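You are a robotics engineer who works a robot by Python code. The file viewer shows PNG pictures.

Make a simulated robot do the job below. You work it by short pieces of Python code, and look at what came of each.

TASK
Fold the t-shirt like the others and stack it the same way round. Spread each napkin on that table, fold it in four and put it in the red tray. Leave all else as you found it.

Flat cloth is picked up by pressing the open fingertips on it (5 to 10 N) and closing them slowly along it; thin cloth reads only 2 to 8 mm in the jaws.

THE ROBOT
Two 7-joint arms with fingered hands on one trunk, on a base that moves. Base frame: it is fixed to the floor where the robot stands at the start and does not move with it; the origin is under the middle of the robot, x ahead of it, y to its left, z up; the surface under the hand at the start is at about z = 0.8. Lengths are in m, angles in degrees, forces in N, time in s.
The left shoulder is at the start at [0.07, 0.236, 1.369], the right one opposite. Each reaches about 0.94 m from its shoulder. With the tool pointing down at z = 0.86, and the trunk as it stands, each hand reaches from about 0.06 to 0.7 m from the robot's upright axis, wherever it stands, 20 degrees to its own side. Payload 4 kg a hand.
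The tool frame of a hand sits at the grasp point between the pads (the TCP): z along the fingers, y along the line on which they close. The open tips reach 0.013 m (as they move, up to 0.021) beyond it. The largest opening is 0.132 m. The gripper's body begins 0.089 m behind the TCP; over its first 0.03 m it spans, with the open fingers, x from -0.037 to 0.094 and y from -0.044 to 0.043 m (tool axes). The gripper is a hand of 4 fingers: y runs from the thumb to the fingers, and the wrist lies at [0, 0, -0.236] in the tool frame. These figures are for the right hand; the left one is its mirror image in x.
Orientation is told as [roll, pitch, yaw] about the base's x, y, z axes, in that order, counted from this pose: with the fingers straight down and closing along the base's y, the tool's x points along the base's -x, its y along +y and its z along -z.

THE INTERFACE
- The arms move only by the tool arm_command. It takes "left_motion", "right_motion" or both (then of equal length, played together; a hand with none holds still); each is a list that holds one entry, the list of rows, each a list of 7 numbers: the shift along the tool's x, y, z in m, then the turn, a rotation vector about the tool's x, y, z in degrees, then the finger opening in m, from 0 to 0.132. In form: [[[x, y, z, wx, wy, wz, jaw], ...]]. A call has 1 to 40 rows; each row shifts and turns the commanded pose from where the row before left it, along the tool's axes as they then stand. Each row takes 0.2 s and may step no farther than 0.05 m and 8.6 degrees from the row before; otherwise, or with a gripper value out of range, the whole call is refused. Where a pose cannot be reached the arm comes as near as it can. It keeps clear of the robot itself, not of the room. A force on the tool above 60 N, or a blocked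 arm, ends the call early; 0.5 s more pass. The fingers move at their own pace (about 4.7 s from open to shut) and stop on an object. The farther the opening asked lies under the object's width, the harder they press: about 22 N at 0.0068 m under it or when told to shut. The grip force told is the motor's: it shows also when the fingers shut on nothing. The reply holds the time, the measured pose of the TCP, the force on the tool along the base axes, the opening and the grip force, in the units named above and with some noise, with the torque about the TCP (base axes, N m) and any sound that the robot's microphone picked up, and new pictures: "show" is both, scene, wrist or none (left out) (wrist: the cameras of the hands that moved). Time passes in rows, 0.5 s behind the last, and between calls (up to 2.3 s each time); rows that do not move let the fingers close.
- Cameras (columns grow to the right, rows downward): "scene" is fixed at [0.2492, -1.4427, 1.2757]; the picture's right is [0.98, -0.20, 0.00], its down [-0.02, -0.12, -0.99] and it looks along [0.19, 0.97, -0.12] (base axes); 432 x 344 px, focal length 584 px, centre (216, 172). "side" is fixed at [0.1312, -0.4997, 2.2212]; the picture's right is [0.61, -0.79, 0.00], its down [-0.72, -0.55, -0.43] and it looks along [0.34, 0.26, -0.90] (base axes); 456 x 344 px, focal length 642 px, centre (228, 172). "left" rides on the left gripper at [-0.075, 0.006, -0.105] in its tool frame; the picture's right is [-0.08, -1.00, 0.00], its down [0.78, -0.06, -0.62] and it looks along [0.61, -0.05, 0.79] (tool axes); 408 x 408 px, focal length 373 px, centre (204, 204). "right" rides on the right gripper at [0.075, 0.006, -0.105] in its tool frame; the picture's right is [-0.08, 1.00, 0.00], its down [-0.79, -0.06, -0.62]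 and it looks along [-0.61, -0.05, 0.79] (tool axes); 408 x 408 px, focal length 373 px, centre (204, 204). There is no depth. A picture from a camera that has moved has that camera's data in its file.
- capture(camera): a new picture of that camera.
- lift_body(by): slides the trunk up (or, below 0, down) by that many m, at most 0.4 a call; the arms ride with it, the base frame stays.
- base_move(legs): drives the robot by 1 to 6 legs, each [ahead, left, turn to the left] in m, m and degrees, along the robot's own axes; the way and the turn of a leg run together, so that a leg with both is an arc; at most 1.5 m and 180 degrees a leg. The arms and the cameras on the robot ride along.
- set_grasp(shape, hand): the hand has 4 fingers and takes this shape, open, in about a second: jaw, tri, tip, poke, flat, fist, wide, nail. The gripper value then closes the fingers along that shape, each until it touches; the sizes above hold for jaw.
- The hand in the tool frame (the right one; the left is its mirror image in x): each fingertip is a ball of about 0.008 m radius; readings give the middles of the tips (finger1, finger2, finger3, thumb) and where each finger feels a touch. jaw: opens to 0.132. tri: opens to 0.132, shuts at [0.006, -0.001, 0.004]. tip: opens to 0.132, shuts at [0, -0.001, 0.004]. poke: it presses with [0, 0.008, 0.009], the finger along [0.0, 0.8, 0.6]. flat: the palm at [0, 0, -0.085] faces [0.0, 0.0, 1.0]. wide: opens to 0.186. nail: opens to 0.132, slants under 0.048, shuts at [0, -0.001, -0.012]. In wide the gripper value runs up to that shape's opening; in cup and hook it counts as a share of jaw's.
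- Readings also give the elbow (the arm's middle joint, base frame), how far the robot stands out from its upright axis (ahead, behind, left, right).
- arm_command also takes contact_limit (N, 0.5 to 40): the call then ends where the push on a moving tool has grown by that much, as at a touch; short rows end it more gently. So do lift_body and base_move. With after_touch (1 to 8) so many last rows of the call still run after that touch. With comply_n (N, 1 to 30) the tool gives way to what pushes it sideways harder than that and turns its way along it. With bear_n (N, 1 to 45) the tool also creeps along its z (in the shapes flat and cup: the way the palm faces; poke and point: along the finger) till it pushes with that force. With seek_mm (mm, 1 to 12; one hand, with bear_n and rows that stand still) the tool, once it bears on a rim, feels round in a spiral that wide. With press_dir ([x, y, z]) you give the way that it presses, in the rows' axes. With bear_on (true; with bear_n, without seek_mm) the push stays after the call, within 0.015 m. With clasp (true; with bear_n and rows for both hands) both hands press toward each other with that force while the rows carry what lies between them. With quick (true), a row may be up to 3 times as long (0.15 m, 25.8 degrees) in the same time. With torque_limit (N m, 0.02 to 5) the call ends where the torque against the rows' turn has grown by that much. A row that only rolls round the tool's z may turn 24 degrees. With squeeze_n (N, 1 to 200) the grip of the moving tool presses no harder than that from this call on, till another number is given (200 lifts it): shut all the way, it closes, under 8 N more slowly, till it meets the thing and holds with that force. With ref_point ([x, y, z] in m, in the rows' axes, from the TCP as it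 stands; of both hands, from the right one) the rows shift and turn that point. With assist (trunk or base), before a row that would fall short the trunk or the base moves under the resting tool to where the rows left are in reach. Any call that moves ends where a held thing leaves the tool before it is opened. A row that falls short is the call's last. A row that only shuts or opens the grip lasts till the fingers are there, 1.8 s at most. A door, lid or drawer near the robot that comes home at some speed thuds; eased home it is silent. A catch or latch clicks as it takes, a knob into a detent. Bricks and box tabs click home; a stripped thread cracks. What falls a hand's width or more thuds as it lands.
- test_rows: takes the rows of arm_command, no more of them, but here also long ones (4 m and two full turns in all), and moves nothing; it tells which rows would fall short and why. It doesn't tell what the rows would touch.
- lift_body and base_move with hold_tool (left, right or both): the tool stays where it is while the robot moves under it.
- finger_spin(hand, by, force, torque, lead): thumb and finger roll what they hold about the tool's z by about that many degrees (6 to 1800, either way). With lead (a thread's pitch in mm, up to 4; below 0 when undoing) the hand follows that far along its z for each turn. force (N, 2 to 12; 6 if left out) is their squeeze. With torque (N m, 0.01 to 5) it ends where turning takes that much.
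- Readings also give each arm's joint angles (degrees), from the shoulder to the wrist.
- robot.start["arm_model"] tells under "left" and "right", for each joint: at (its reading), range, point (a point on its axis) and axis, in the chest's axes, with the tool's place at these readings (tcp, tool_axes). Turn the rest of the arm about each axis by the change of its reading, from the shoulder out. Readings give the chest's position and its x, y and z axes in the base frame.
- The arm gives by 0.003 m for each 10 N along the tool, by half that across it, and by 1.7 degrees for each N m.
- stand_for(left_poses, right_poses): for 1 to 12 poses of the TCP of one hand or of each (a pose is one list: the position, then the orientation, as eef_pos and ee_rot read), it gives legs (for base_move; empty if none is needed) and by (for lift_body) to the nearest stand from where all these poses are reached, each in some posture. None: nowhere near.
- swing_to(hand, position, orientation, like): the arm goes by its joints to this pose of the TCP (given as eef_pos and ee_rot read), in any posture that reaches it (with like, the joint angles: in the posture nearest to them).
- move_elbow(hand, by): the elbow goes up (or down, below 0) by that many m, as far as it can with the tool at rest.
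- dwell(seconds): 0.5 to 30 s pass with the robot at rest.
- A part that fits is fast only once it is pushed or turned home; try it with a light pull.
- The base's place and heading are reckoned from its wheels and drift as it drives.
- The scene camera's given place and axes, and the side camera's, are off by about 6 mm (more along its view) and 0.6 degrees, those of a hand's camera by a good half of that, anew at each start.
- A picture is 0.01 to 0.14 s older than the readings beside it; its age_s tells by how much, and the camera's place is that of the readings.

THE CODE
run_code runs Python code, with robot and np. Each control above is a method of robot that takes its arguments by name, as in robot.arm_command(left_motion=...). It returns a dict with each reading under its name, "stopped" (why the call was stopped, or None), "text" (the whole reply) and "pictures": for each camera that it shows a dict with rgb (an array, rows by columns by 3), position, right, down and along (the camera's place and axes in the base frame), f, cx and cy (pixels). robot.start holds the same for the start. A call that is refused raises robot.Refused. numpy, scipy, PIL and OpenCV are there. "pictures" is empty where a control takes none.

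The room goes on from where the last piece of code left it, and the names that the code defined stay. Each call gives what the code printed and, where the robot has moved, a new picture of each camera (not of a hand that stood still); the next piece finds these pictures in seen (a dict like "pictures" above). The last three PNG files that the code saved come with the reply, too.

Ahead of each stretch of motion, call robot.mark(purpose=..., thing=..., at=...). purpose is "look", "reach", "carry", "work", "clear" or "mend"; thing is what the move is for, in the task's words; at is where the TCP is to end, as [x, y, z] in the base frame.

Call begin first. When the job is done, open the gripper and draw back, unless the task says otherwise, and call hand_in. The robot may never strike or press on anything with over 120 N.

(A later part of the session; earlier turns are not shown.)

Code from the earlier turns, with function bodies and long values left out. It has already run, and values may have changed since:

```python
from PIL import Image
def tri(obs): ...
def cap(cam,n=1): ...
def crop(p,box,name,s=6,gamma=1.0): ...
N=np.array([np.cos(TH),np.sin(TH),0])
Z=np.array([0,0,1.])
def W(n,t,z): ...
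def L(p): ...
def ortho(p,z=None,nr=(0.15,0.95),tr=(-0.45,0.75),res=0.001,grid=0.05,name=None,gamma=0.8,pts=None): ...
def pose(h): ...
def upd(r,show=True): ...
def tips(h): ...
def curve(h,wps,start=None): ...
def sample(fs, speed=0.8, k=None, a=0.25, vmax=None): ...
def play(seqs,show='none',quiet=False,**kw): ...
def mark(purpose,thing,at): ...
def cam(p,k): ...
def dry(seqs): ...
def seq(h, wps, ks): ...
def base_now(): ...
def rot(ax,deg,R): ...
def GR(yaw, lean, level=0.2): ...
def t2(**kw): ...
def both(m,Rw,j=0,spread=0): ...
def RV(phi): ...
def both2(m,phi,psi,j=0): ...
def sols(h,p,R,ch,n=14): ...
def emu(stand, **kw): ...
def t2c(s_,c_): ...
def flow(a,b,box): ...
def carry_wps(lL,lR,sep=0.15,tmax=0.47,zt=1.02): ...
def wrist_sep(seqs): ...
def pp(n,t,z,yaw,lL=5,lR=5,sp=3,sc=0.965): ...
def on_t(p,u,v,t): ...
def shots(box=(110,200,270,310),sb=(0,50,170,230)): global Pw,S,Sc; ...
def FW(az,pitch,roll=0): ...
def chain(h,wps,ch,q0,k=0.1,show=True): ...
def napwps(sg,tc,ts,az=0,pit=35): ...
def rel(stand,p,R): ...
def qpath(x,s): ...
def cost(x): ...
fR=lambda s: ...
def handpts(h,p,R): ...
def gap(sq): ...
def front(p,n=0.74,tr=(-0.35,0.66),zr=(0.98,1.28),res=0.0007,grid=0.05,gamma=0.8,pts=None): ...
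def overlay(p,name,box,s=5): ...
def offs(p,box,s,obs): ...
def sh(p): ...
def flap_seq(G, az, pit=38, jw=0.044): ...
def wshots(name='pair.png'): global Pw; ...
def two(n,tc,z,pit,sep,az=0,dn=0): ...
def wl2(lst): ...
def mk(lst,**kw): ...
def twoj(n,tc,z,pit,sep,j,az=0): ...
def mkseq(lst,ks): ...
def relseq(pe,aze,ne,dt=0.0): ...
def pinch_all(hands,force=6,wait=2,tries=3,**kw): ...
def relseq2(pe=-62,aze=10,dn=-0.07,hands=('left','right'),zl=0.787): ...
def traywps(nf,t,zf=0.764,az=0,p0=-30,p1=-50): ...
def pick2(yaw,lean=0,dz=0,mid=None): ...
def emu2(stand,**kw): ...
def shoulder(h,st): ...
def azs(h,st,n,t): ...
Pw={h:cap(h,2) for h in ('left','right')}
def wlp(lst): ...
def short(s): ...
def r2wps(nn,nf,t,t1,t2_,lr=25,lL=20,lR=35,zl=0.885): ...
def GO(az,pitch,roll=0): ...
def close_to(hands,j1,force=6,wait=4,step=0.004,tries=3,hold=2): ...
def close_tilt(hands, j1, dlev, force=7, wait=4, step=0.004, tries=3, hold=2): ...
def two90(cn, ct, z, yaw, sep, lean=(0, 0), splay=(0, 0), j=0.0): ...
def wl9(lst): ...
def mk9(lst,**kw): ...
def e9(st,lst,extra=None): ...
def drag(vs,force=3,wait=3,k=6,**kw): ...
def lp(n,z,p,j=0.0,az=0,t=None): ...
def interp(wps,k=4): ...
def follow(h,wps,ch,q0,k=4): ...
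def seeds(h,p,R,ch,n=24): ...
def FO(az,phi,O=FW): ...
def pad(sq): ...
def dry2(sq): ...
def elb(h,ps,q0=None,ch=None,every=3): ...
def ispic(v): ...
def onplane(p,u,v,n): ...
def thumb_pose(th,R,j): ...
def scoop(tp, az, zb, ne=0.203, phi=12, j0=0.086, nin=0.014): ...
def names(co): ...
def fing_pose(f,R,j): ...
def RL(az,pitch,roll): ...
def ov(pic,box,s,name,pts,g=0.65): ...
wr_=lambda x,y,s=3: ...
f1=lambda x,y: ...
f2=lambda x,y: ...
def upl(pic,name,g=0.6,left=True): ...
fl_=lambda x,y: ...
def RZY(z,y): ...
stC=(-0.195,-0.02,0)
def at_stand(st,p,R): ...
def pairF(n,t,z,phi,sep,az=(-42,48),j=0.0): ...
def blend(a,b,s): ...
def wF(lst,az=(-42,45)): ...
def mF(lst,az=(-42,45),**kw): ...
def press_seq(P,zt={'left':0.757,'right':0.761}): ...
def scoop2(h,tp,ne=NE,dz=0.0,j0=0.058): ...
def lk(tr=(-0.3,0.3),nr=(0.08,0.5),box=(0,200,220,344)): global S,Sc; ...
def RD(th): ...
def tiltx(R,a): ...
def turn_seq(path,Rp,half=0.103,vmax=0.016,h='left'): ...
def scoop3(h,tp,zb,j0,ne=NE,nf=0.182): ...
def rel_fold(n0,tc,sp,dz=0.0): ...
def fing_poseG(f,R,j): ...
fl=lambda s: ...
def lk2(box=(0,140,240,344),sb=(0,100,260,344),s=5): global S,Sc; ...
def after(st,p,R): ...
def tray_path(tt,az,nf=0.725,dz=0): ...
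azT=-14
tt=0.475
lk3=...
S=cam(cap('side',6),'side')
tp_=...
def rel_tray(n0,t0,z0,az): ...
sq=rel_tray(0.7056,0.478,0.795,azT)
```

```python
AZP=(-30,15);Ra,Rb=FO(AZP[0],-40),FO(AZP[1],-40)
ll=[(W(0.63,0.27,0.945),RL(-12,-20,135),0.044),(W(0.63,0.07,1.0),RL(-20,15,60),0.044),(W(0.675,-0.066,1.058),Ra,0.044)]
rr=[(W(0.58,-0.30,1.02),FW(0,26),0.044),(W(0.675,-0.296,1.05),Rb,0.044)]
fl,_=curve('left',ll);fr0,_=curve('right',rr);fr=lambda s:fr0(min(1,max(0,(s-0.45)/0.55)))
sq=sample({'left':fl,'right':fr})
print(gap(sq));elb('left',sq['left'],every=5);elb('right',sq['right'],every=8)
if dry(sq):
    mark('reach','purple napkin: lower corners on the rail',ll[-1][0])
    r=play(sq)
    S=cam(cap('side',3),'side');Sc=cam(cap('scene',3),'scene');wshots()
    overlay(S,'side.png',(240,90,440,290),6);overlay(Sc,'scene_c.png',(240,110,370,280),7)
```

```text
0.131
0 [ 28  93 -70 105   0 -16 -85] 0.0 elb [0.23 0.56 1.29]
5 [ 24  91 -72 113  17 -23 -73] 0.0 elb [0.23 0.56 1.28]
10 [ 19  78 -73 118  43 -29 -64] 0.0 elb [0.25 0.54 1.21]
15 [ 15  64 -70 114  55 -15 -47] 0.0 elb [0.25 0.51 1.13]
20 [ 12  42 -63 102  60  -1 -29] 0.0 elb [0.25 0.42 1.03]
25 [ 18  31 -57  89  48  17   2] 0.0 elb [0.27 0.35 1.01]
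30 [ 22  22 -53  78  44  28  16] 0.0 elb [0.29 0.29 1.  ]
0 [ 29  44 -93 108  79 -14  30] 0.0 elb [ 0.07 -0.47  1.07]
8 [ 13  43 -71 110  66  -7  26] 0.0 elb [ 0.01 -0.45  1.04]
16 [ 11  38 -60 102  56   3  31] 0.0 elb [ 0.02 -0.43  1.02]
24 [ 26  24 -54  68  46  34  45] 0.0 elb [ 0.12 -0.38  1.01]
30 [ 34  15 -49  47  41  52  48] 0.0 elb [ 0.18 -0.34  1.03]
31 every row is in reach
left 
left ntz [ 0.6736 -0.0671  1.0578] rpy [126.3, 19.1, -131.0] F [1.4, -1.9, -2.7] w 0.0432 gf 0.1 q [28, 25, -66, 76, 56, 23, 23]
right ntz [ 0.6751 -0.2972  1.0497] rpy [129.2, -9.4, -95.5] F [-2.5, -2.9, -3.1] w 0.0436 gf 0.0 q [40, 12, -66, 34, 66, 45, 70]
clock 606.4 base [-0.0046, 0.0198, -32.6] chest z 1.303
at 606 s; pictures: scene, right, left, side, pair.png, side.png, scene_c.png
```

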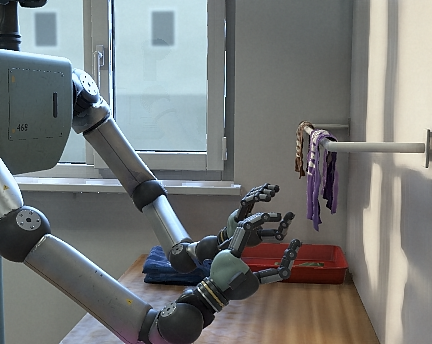

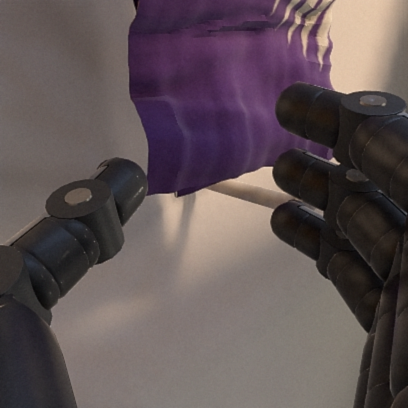

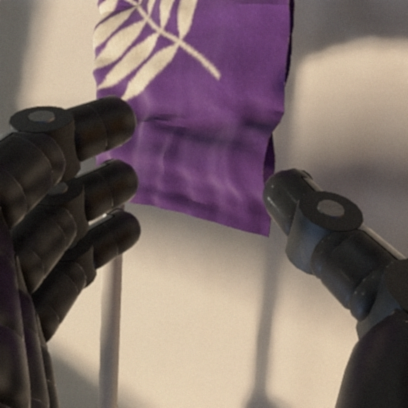

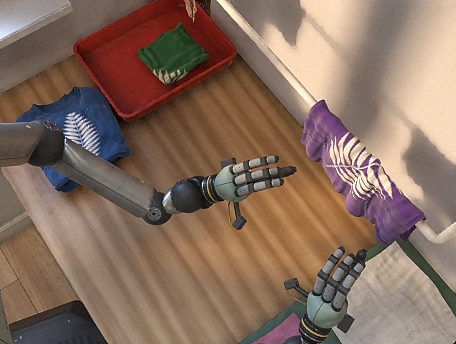

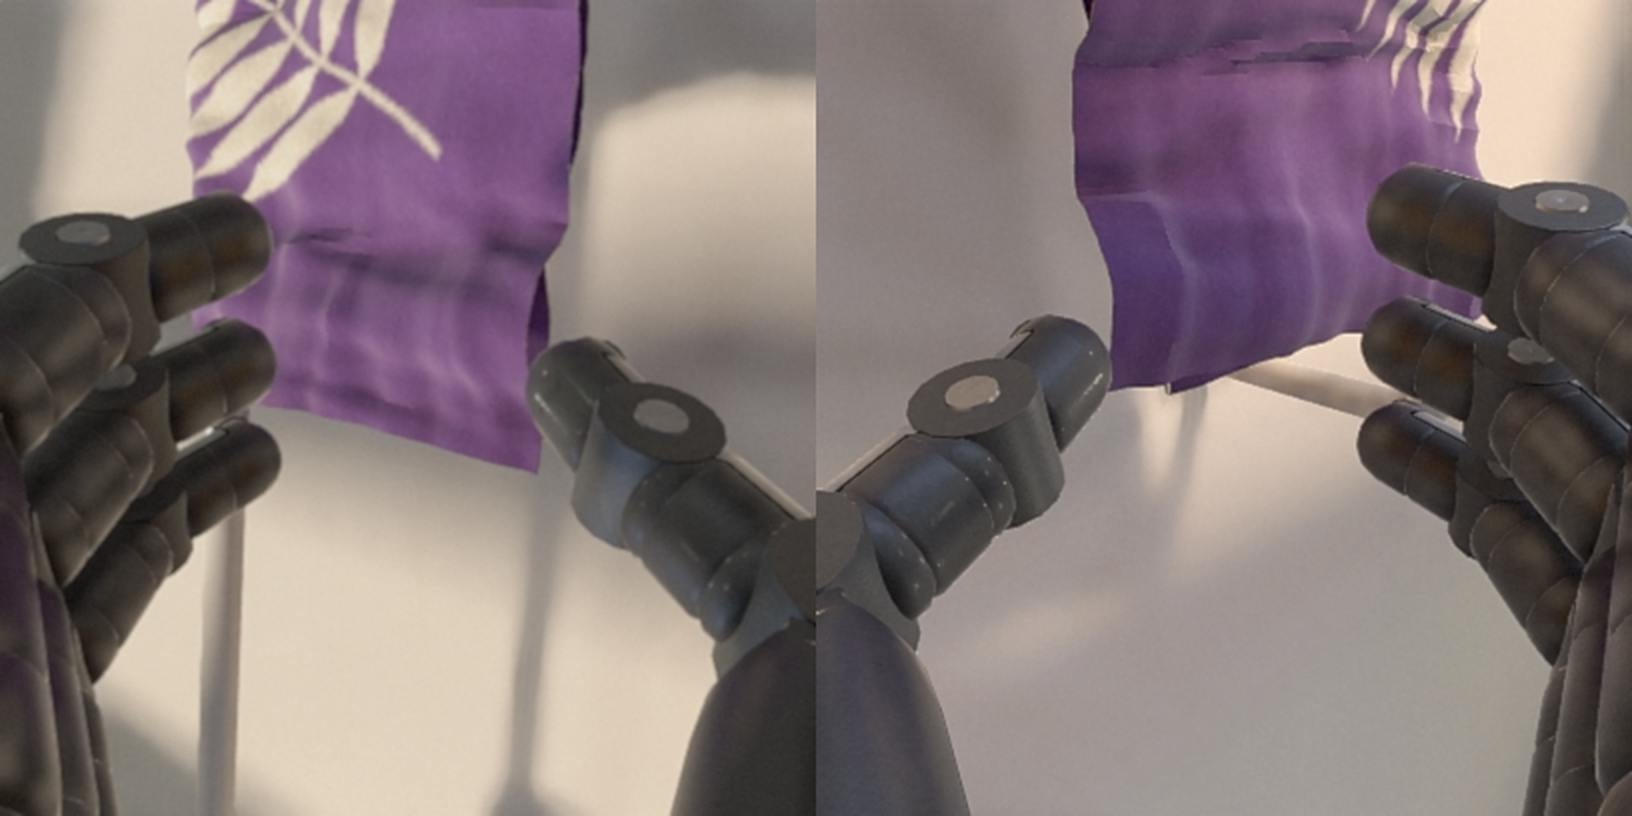

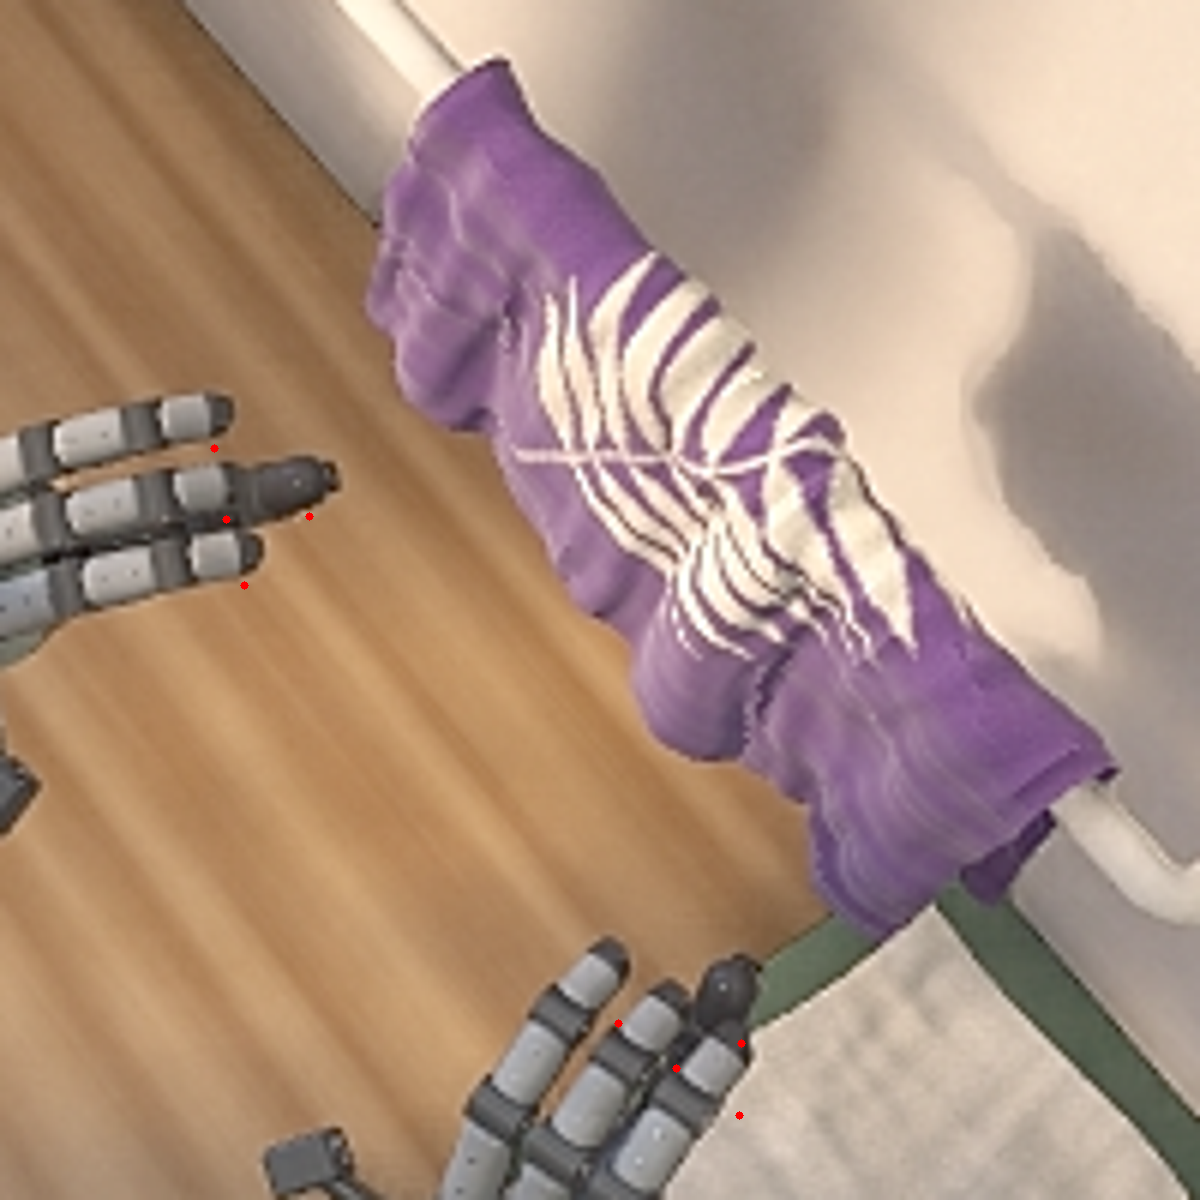

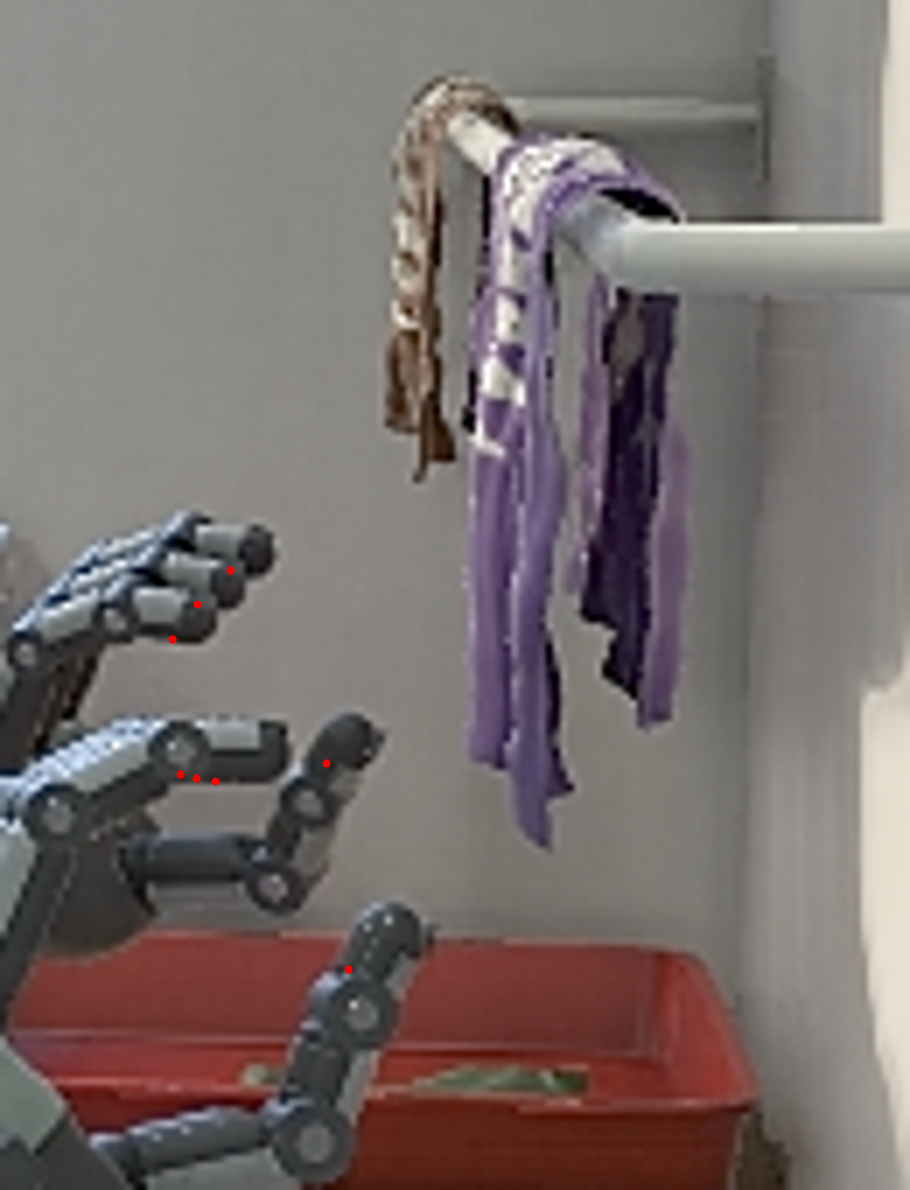

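```python
def shv(p,d): q=dict(p);q['position']=(np.array(p['position'])+d).tolist();return q
obs={'left':((240+305/6,90+482/6),(240+350/7,110+745/7)),'right':((240+728/6,90+992/6),(240+388/7,110+937/7))}
D={}
for h in obs:
    X,e=tri([(S,*obs[h][0]),(Sc,*obs[h][1])]);D[h]=tips(h)[3]-X;print(h,L(D[h]),e)
X,e=tri([(Pw['left'],269,236),(shv(S,D['left']),301.3,140.8)]);print('left corner',L(X),e)
X,e=tri([(Pw['right'],147,195),(shv(S,D['right']),387,247),(shv(Sc,D['right']),317.9,231.4)]);print('right corner',L(X),e)
a=front(Pw['left'],n=0.738,tr=(-0.2,0.0),zr=(1.03,1.15),res=0.0003,grid=0.02,gamma=0.6)
b=front(Pw['right'],n=0.735,tr=(-0.38,-0.18),zr=(1.03,1.15),res=0.0003,grid=0.02,gamma=0.6)
c=ortho(shv(S,D['left']),z=1.066,tr=(-0.2,0.0),nr=(0.68,0.80),res=0.0003,grid=0.02,gamma=0.6)
d=ortho(shv(S,D['right']),z=1.058,tr=(-0.38,-0.18),nr=(0.68,0.80),res=0.0003,grid=0.02,gamma=0.6)
Image.fromarray(np.vstack([np.hstack([a,b]),np.hstack([c,d])])).save('o2.png')
```

```text
left [-0.0064 -0.0102 -0.0036] [array([ 0.3, -0.3]), array([-0.4,  0.1])]
right [-0.0083 -0.0153 -0.0041] [array([ 0.8, -0.7]), array([-1.1,  0.4])]
left corner [ 0.7422 -0.0393  1.067 ] [array([ 0.3, -0.8]), array([-0.2, -0.1])]
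right corner [ 0.7353 -0.317   1.0579] [array([-2.3, -3.8]), array([0.8, 0.8]), array([-0.7, -0.4])]
at 606 s; pictures: o2.png
```

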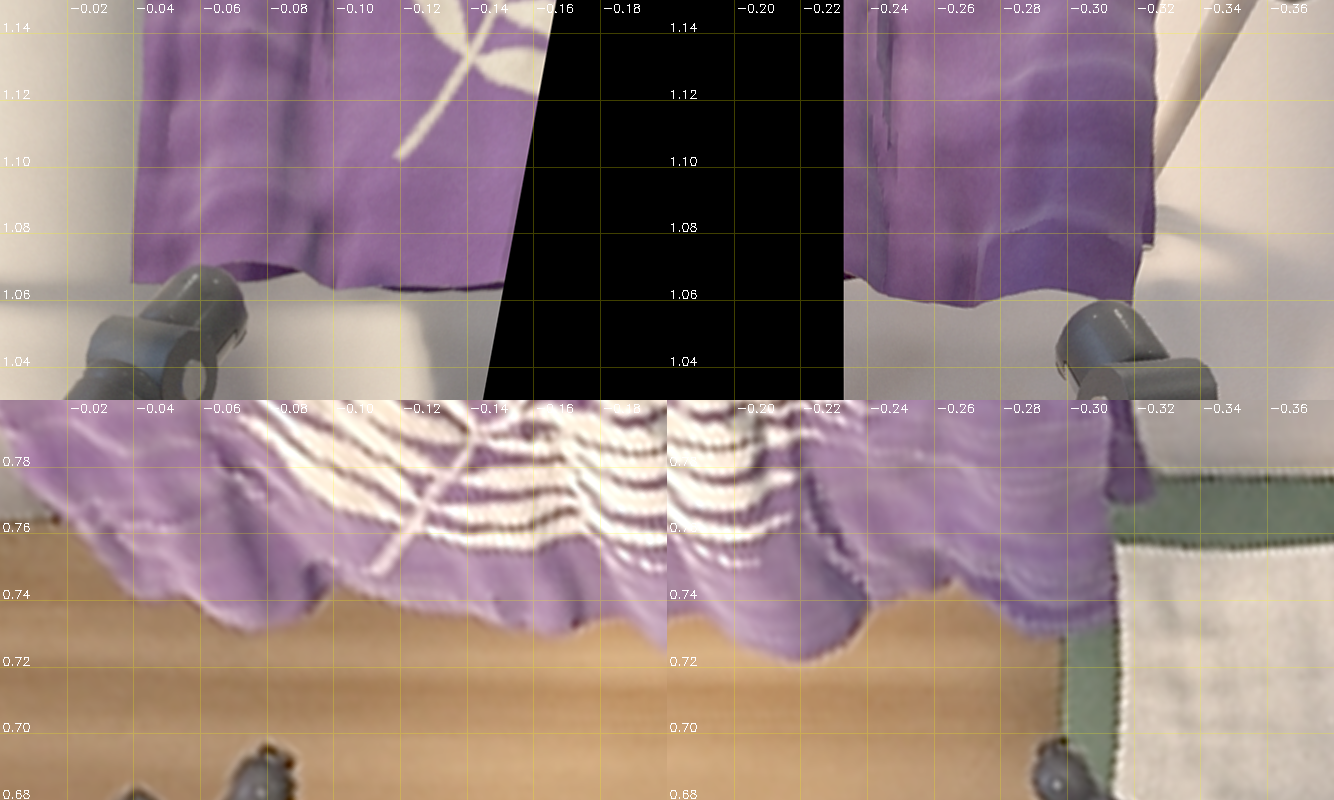

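```python
def flap2(h,g,R,jw=0.044,dep=0.024):
    c=W(*g)
    w=[thumb_pose(c+0.0*N-0.018*Z,R,jw),thumb_pose(c+0.017*N-0.012*Z,R,jw),thumb_pose(c+0.017*N+0.006*Z,R,jw-0.008),(c+0.003*N+(dep-0.002)*Z,R,0.016),(c+0.002*N+dep*Z,R,0.0),(c+0.002*N+dep*Z,R,0.0)]
    return seq(h,w,[3,2,2,4,3,3])
sq={'left':flap2('left',(0.735,-0.066,1.066),Ra),'right':flap2('right',(0.731,-0.292,1.06),Rb)}
if dry(sq):
    mark('reach','purple napkin: pinch its lower corners',sq['left'][-1][0])
    r=play(sq,squeeze_n=7)
    S=cam(cap('side',3),'side');Sc=cam(cap('scene',3),'scene');wshots()
    crop(S,(240,90,440,290),'side.png',5,0.7);crop(Sc,(240,110,370,280),'scene_c.png',6,0.7)
```

```text
17 every row is in reach
left 
left ntz [ 0.7367 -0.0655  1.0891] rpy [126.0, 18.4, -131.1] F [1.5, -2.2, -2.8] w 0.0046 gf 6.9 q [35, 23, -63, 69, 52, 22, 28]
right ntz [ 0.7331 -0.2912  1.084 ] rpy [129.1, -9.6, -95.7] F [-2.6, -3.4, -2.6] w 0.0026 gf 7.3 q [47, 3, -54, 21, 54, 55, 64]
clock 611.4 base [-0.0046, 0.0198, -32.6] chest z 1.3025
at 611 s; pictures: scene, right, left, side, pair.png, side.png, scene_c.png
```

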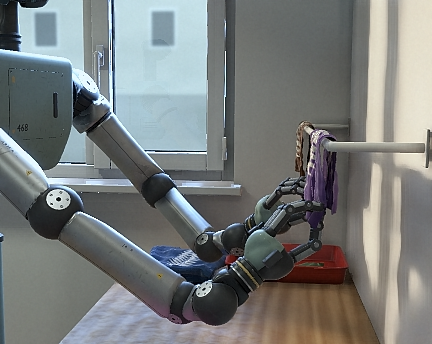

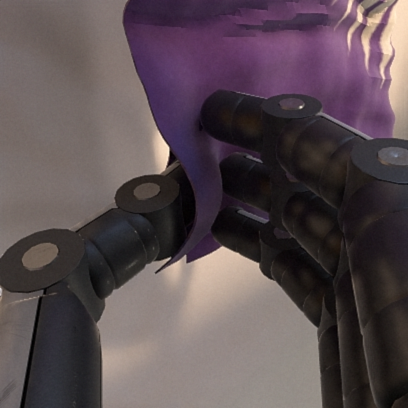

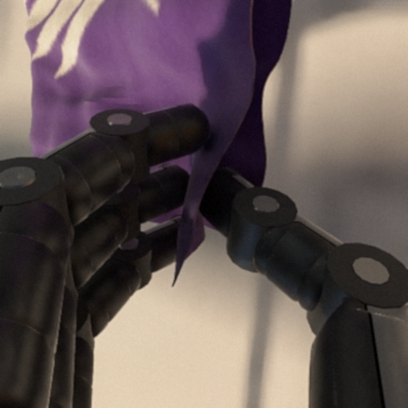

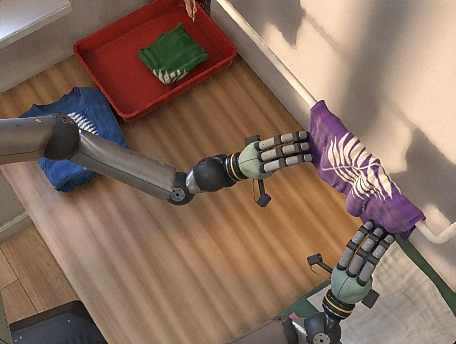

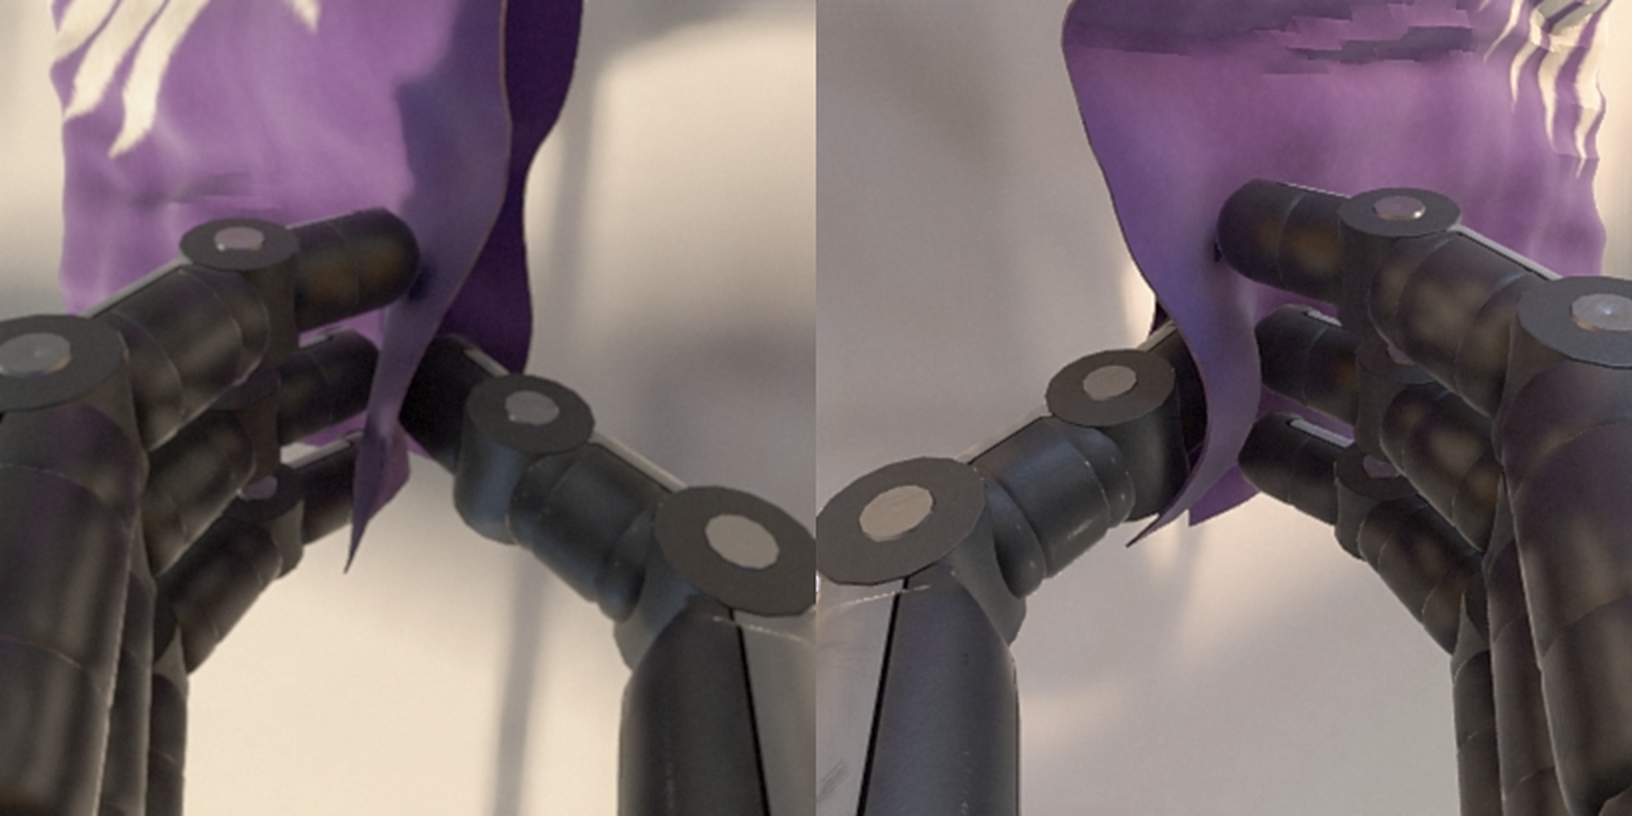

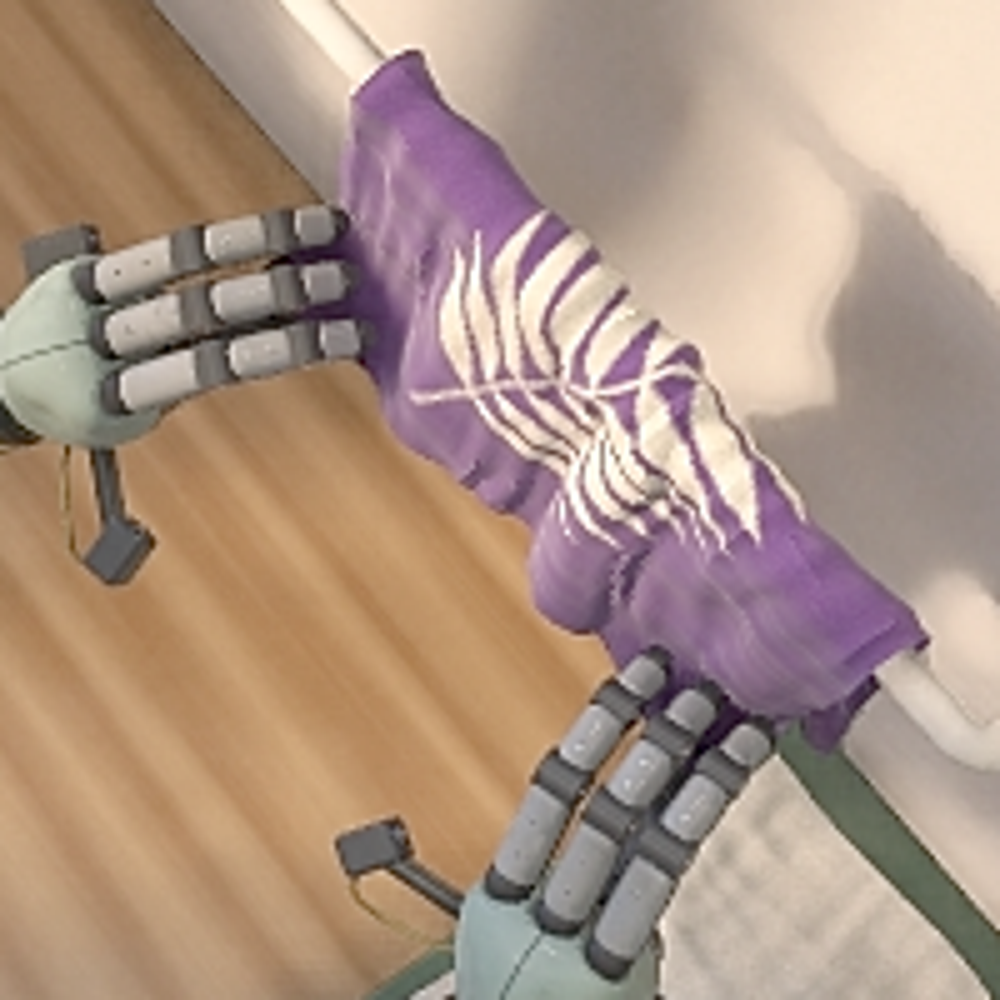

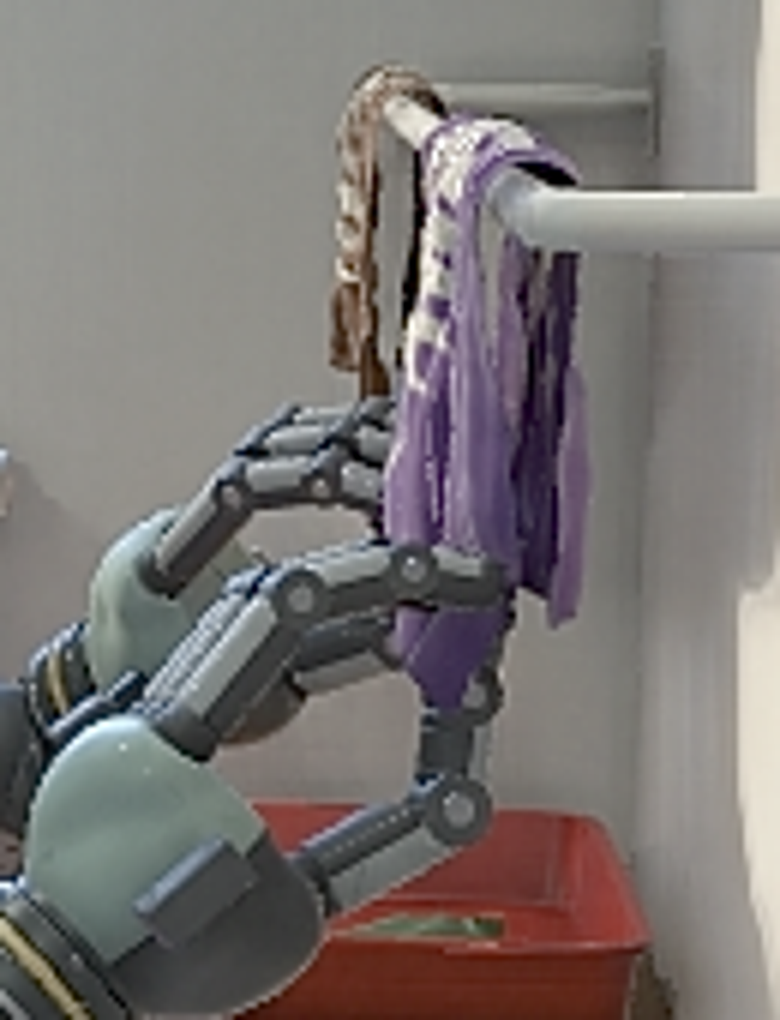

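```python
r=upd(robot.arm_command(left_motion=[[[0,0,0,0,0,0,0]]*3],right_motion=[[[0,0,0,0,0,0,0]]*3],squeeze_n=9));print(r['left_fingertips'],r['right_fingertips'])
tcp_=-0.178;spp=0.226
sq=mF([(0.70,tcp_,1.10,-32,spp),(0.655,tcp_+0.005,1.125,-18,spp+0.006),(0.61,tcp_+0.012,1.135,-5,spp+0.01)],AZP,vmax=0.018)
if r['left_grip_width']<0.002 and r['right_grip_width']<0.002 and dry(sq):
    mark('carry','purple napkin off the rail',W(0.61,tcp_,1.135))
    r=play(sq)
S=cam(cap('side',3),'side');Sc=cam(cap('scene',3),'scene');wshots()
crop(S,(200,90,440,310),'side.png',5,0.7);crop(Sc,(190,100,370,280),'scene_c.png',6,0.7)
```

```text
left ntz [ 0.7368 -0.0652  1.089 ] rpy [126.0, 18.4, -131.1] F [1.5, -2.1, -2.7] w 0.002 gf 8.6 q [35, 23, -63, 69, 52, 22, 28]
right ntz [ 0.7333 -0.2911  1.0843] rpy [129.1, -9.6, -95.7] F [-2.5, -3.2, -2.5] w 0.0017 gf 8.9 q [47, 3, -54, 21, 54, 55, 64]
clock 612.2 base [-0.0046, 0.0198, -32.6] chest z 1.3024
[[-0.0234, 0.005, 0.0036], [0.0001, 0.0111, 0.0048], [0.0228, 0.0041, 0.004], [0.0008, -0.0058, 0.0015]] [[0.0227, 0.0048, 0.0034], [-0.0005, 0.0097, 0.0056], [-0.0232, 0.0053, 0.0031], [0.0, -0.0046, 0.0022]]
at 612 s; pictures: scene, side, pair.png, side.png, scene_c.png
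```

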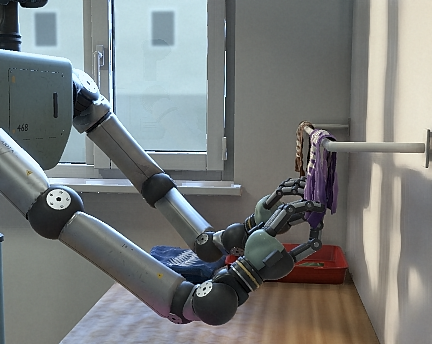

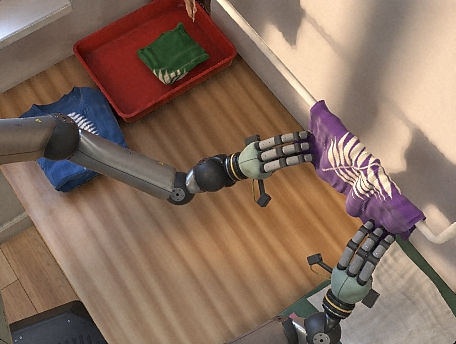

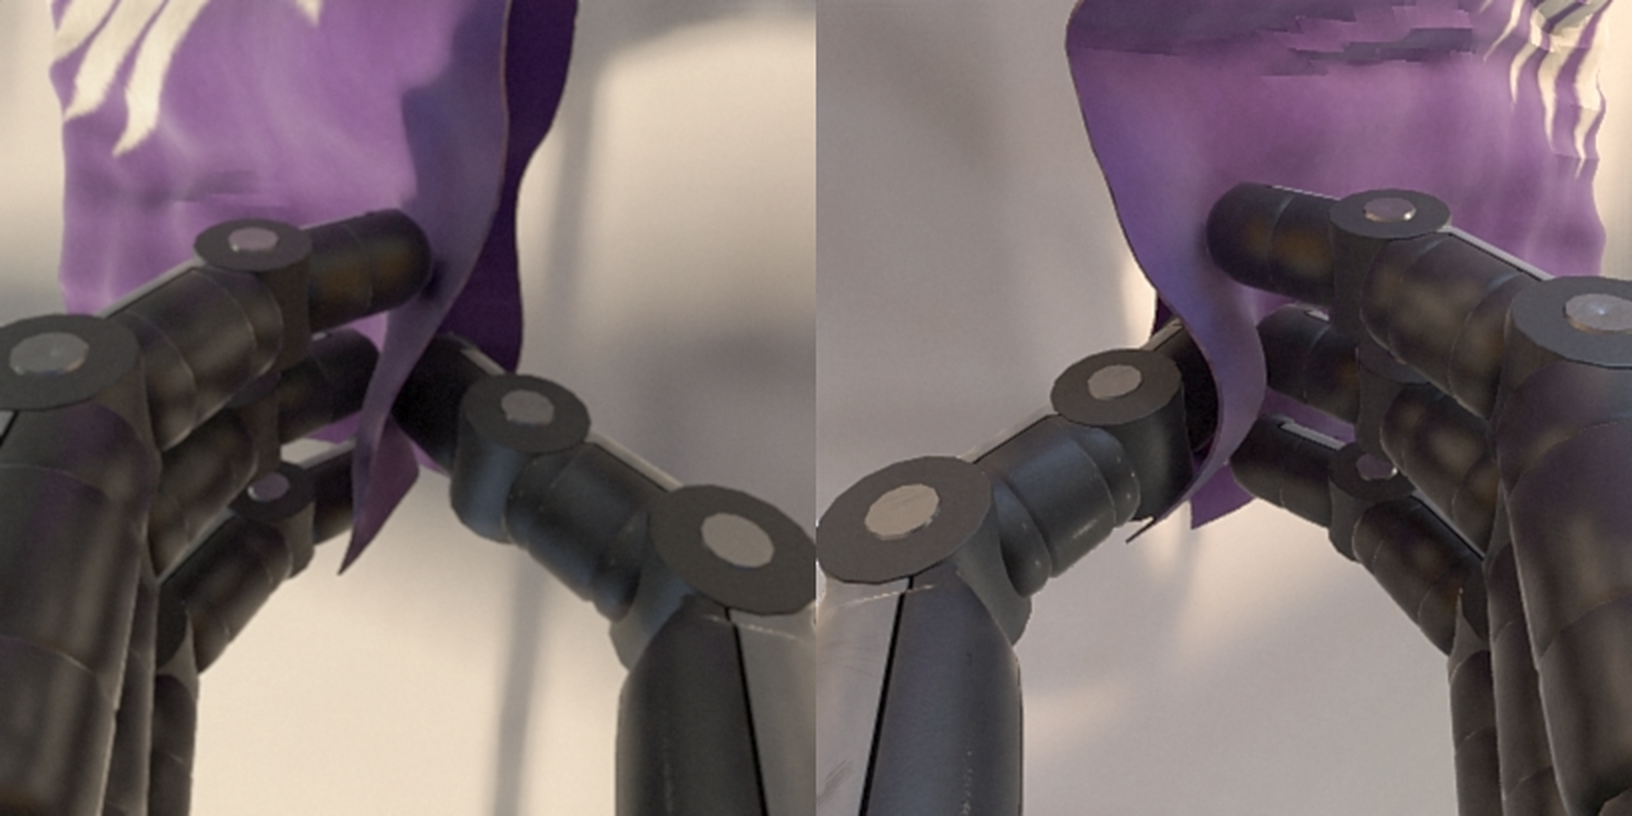

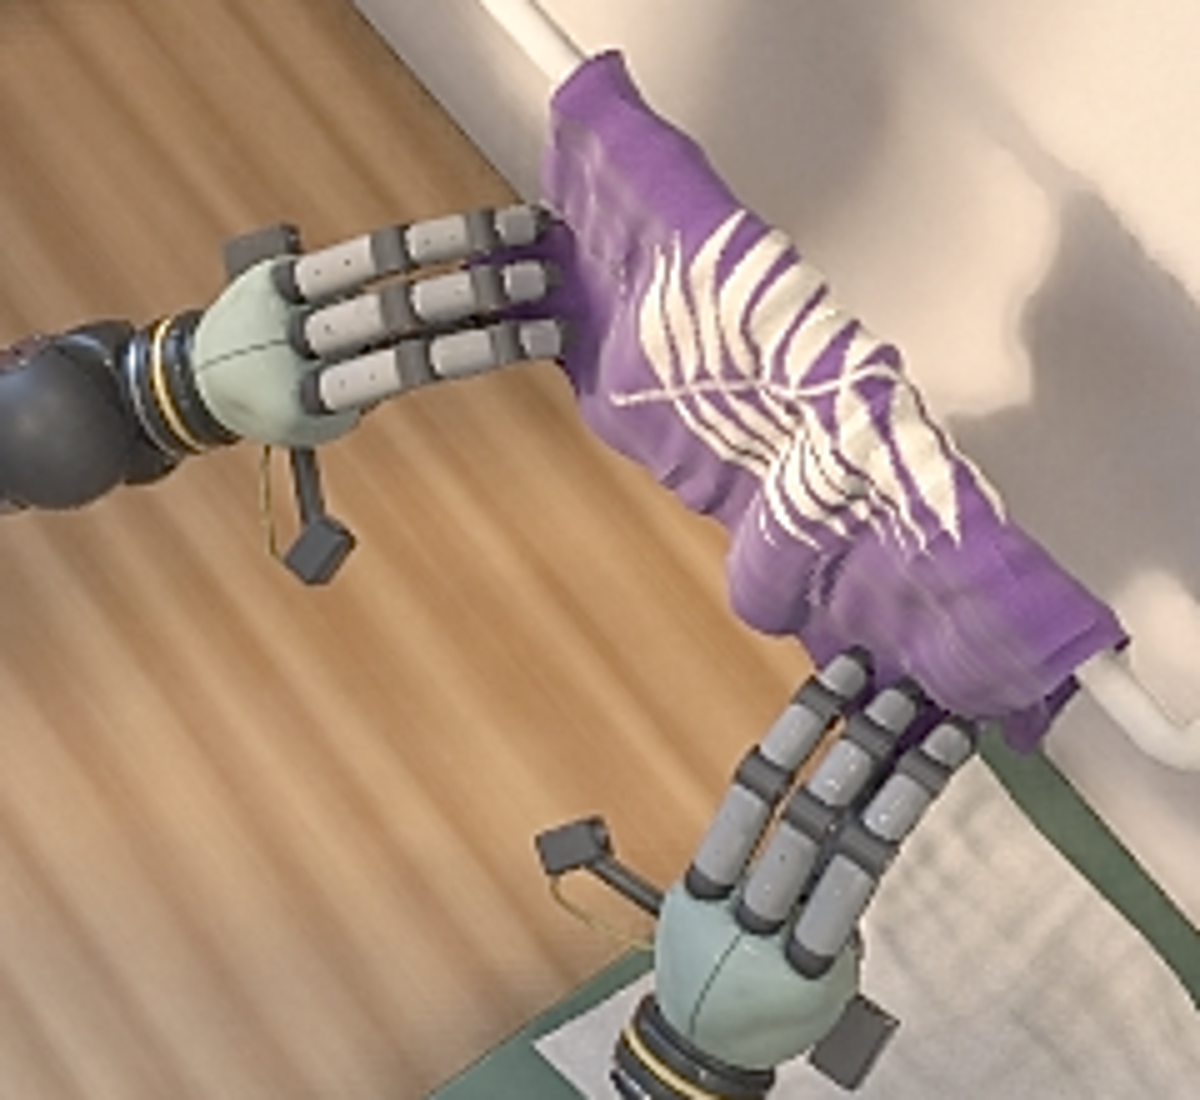

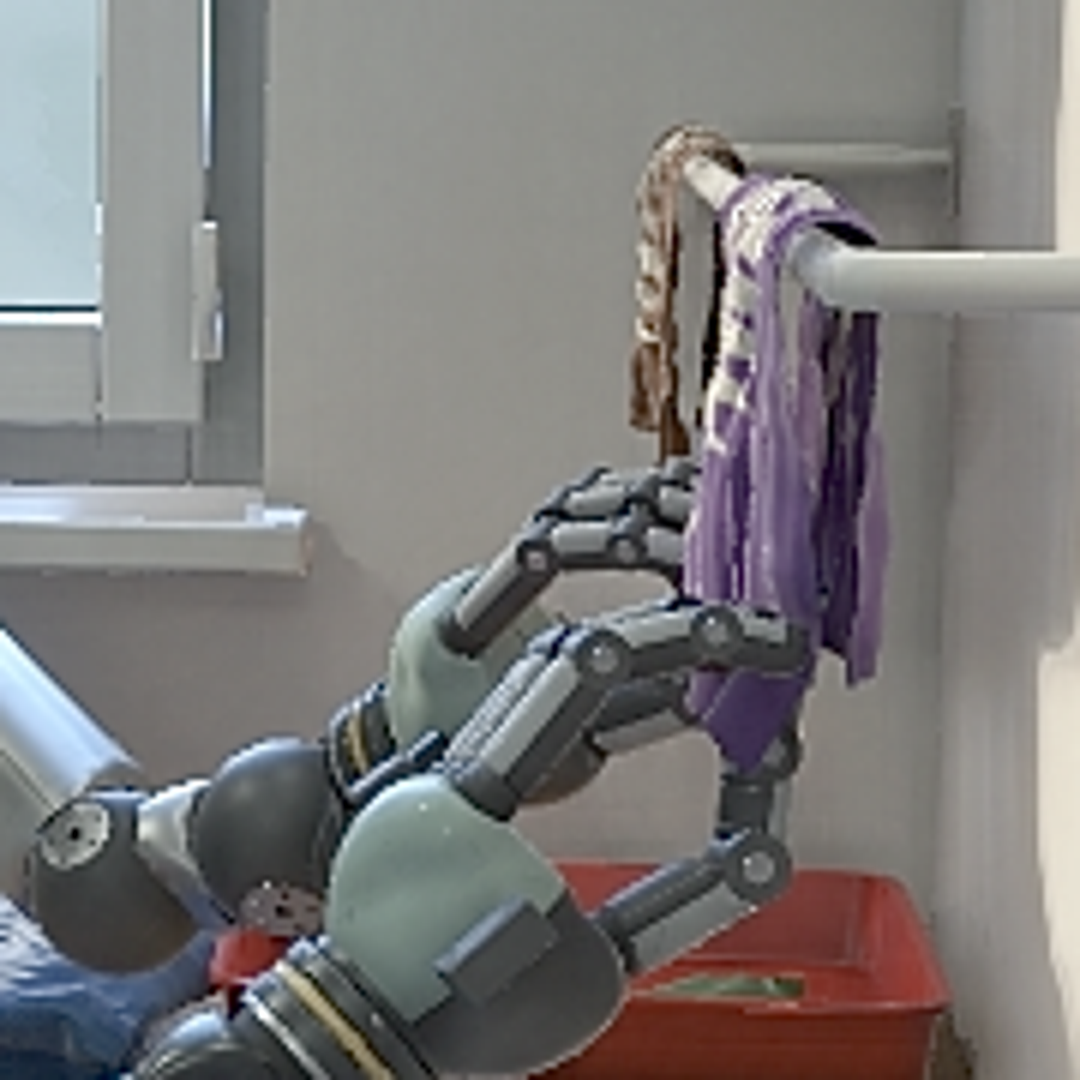

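```python
if dry(sq):
    mark('carry','purple napkin off the rail',W(0.61,tcp_,1.135))
    r=play(sq)
S=cam(cap('side',3),'side');Sc=cam(cap('scene',3),'scene');wshots()
crop(S,(200,90,440,310),'side.png',5,0.7);crop(Sc,(190,100,370,280),'scene_c.png',6,0.7)
print([L(after(stC,*pose(h))[0]) for h in('left','right')],L(r['left_elbow']),L(r['right_elbow']))
```

```text
11 every row is in reach
left 
left ntz [ 0.6101 -0.048   1.1355] rpy [94.3, 2.8, -137.2] F [1.0, -2.0, -2.6] w 0.0 gf 9.3 q [27, 42, -62, 126, 45, -33, 20]
right ntz [ 0.6104 -0.284   1.1355] rpy [94.6, -1.2, -92.2] F [-0.5, -3.5, -1.7] w 0.0 gf 8.7 q [59, 58, -89, 112, 31, -16, 62]
clock 615.5 base [-0.0046, 0.0198, -32.6] chest z 1.302
[array([0.4205, 0.0815, 1.1355]), array([ 0.4834, -0.1459,  1.1355])] [0.3102 0.3942 1.06  ] [ 0.0998 -0.5418  1.1939]
at 615 s; pictures: scene, right, left, side, pair.png, side.png, scene_c.png
```

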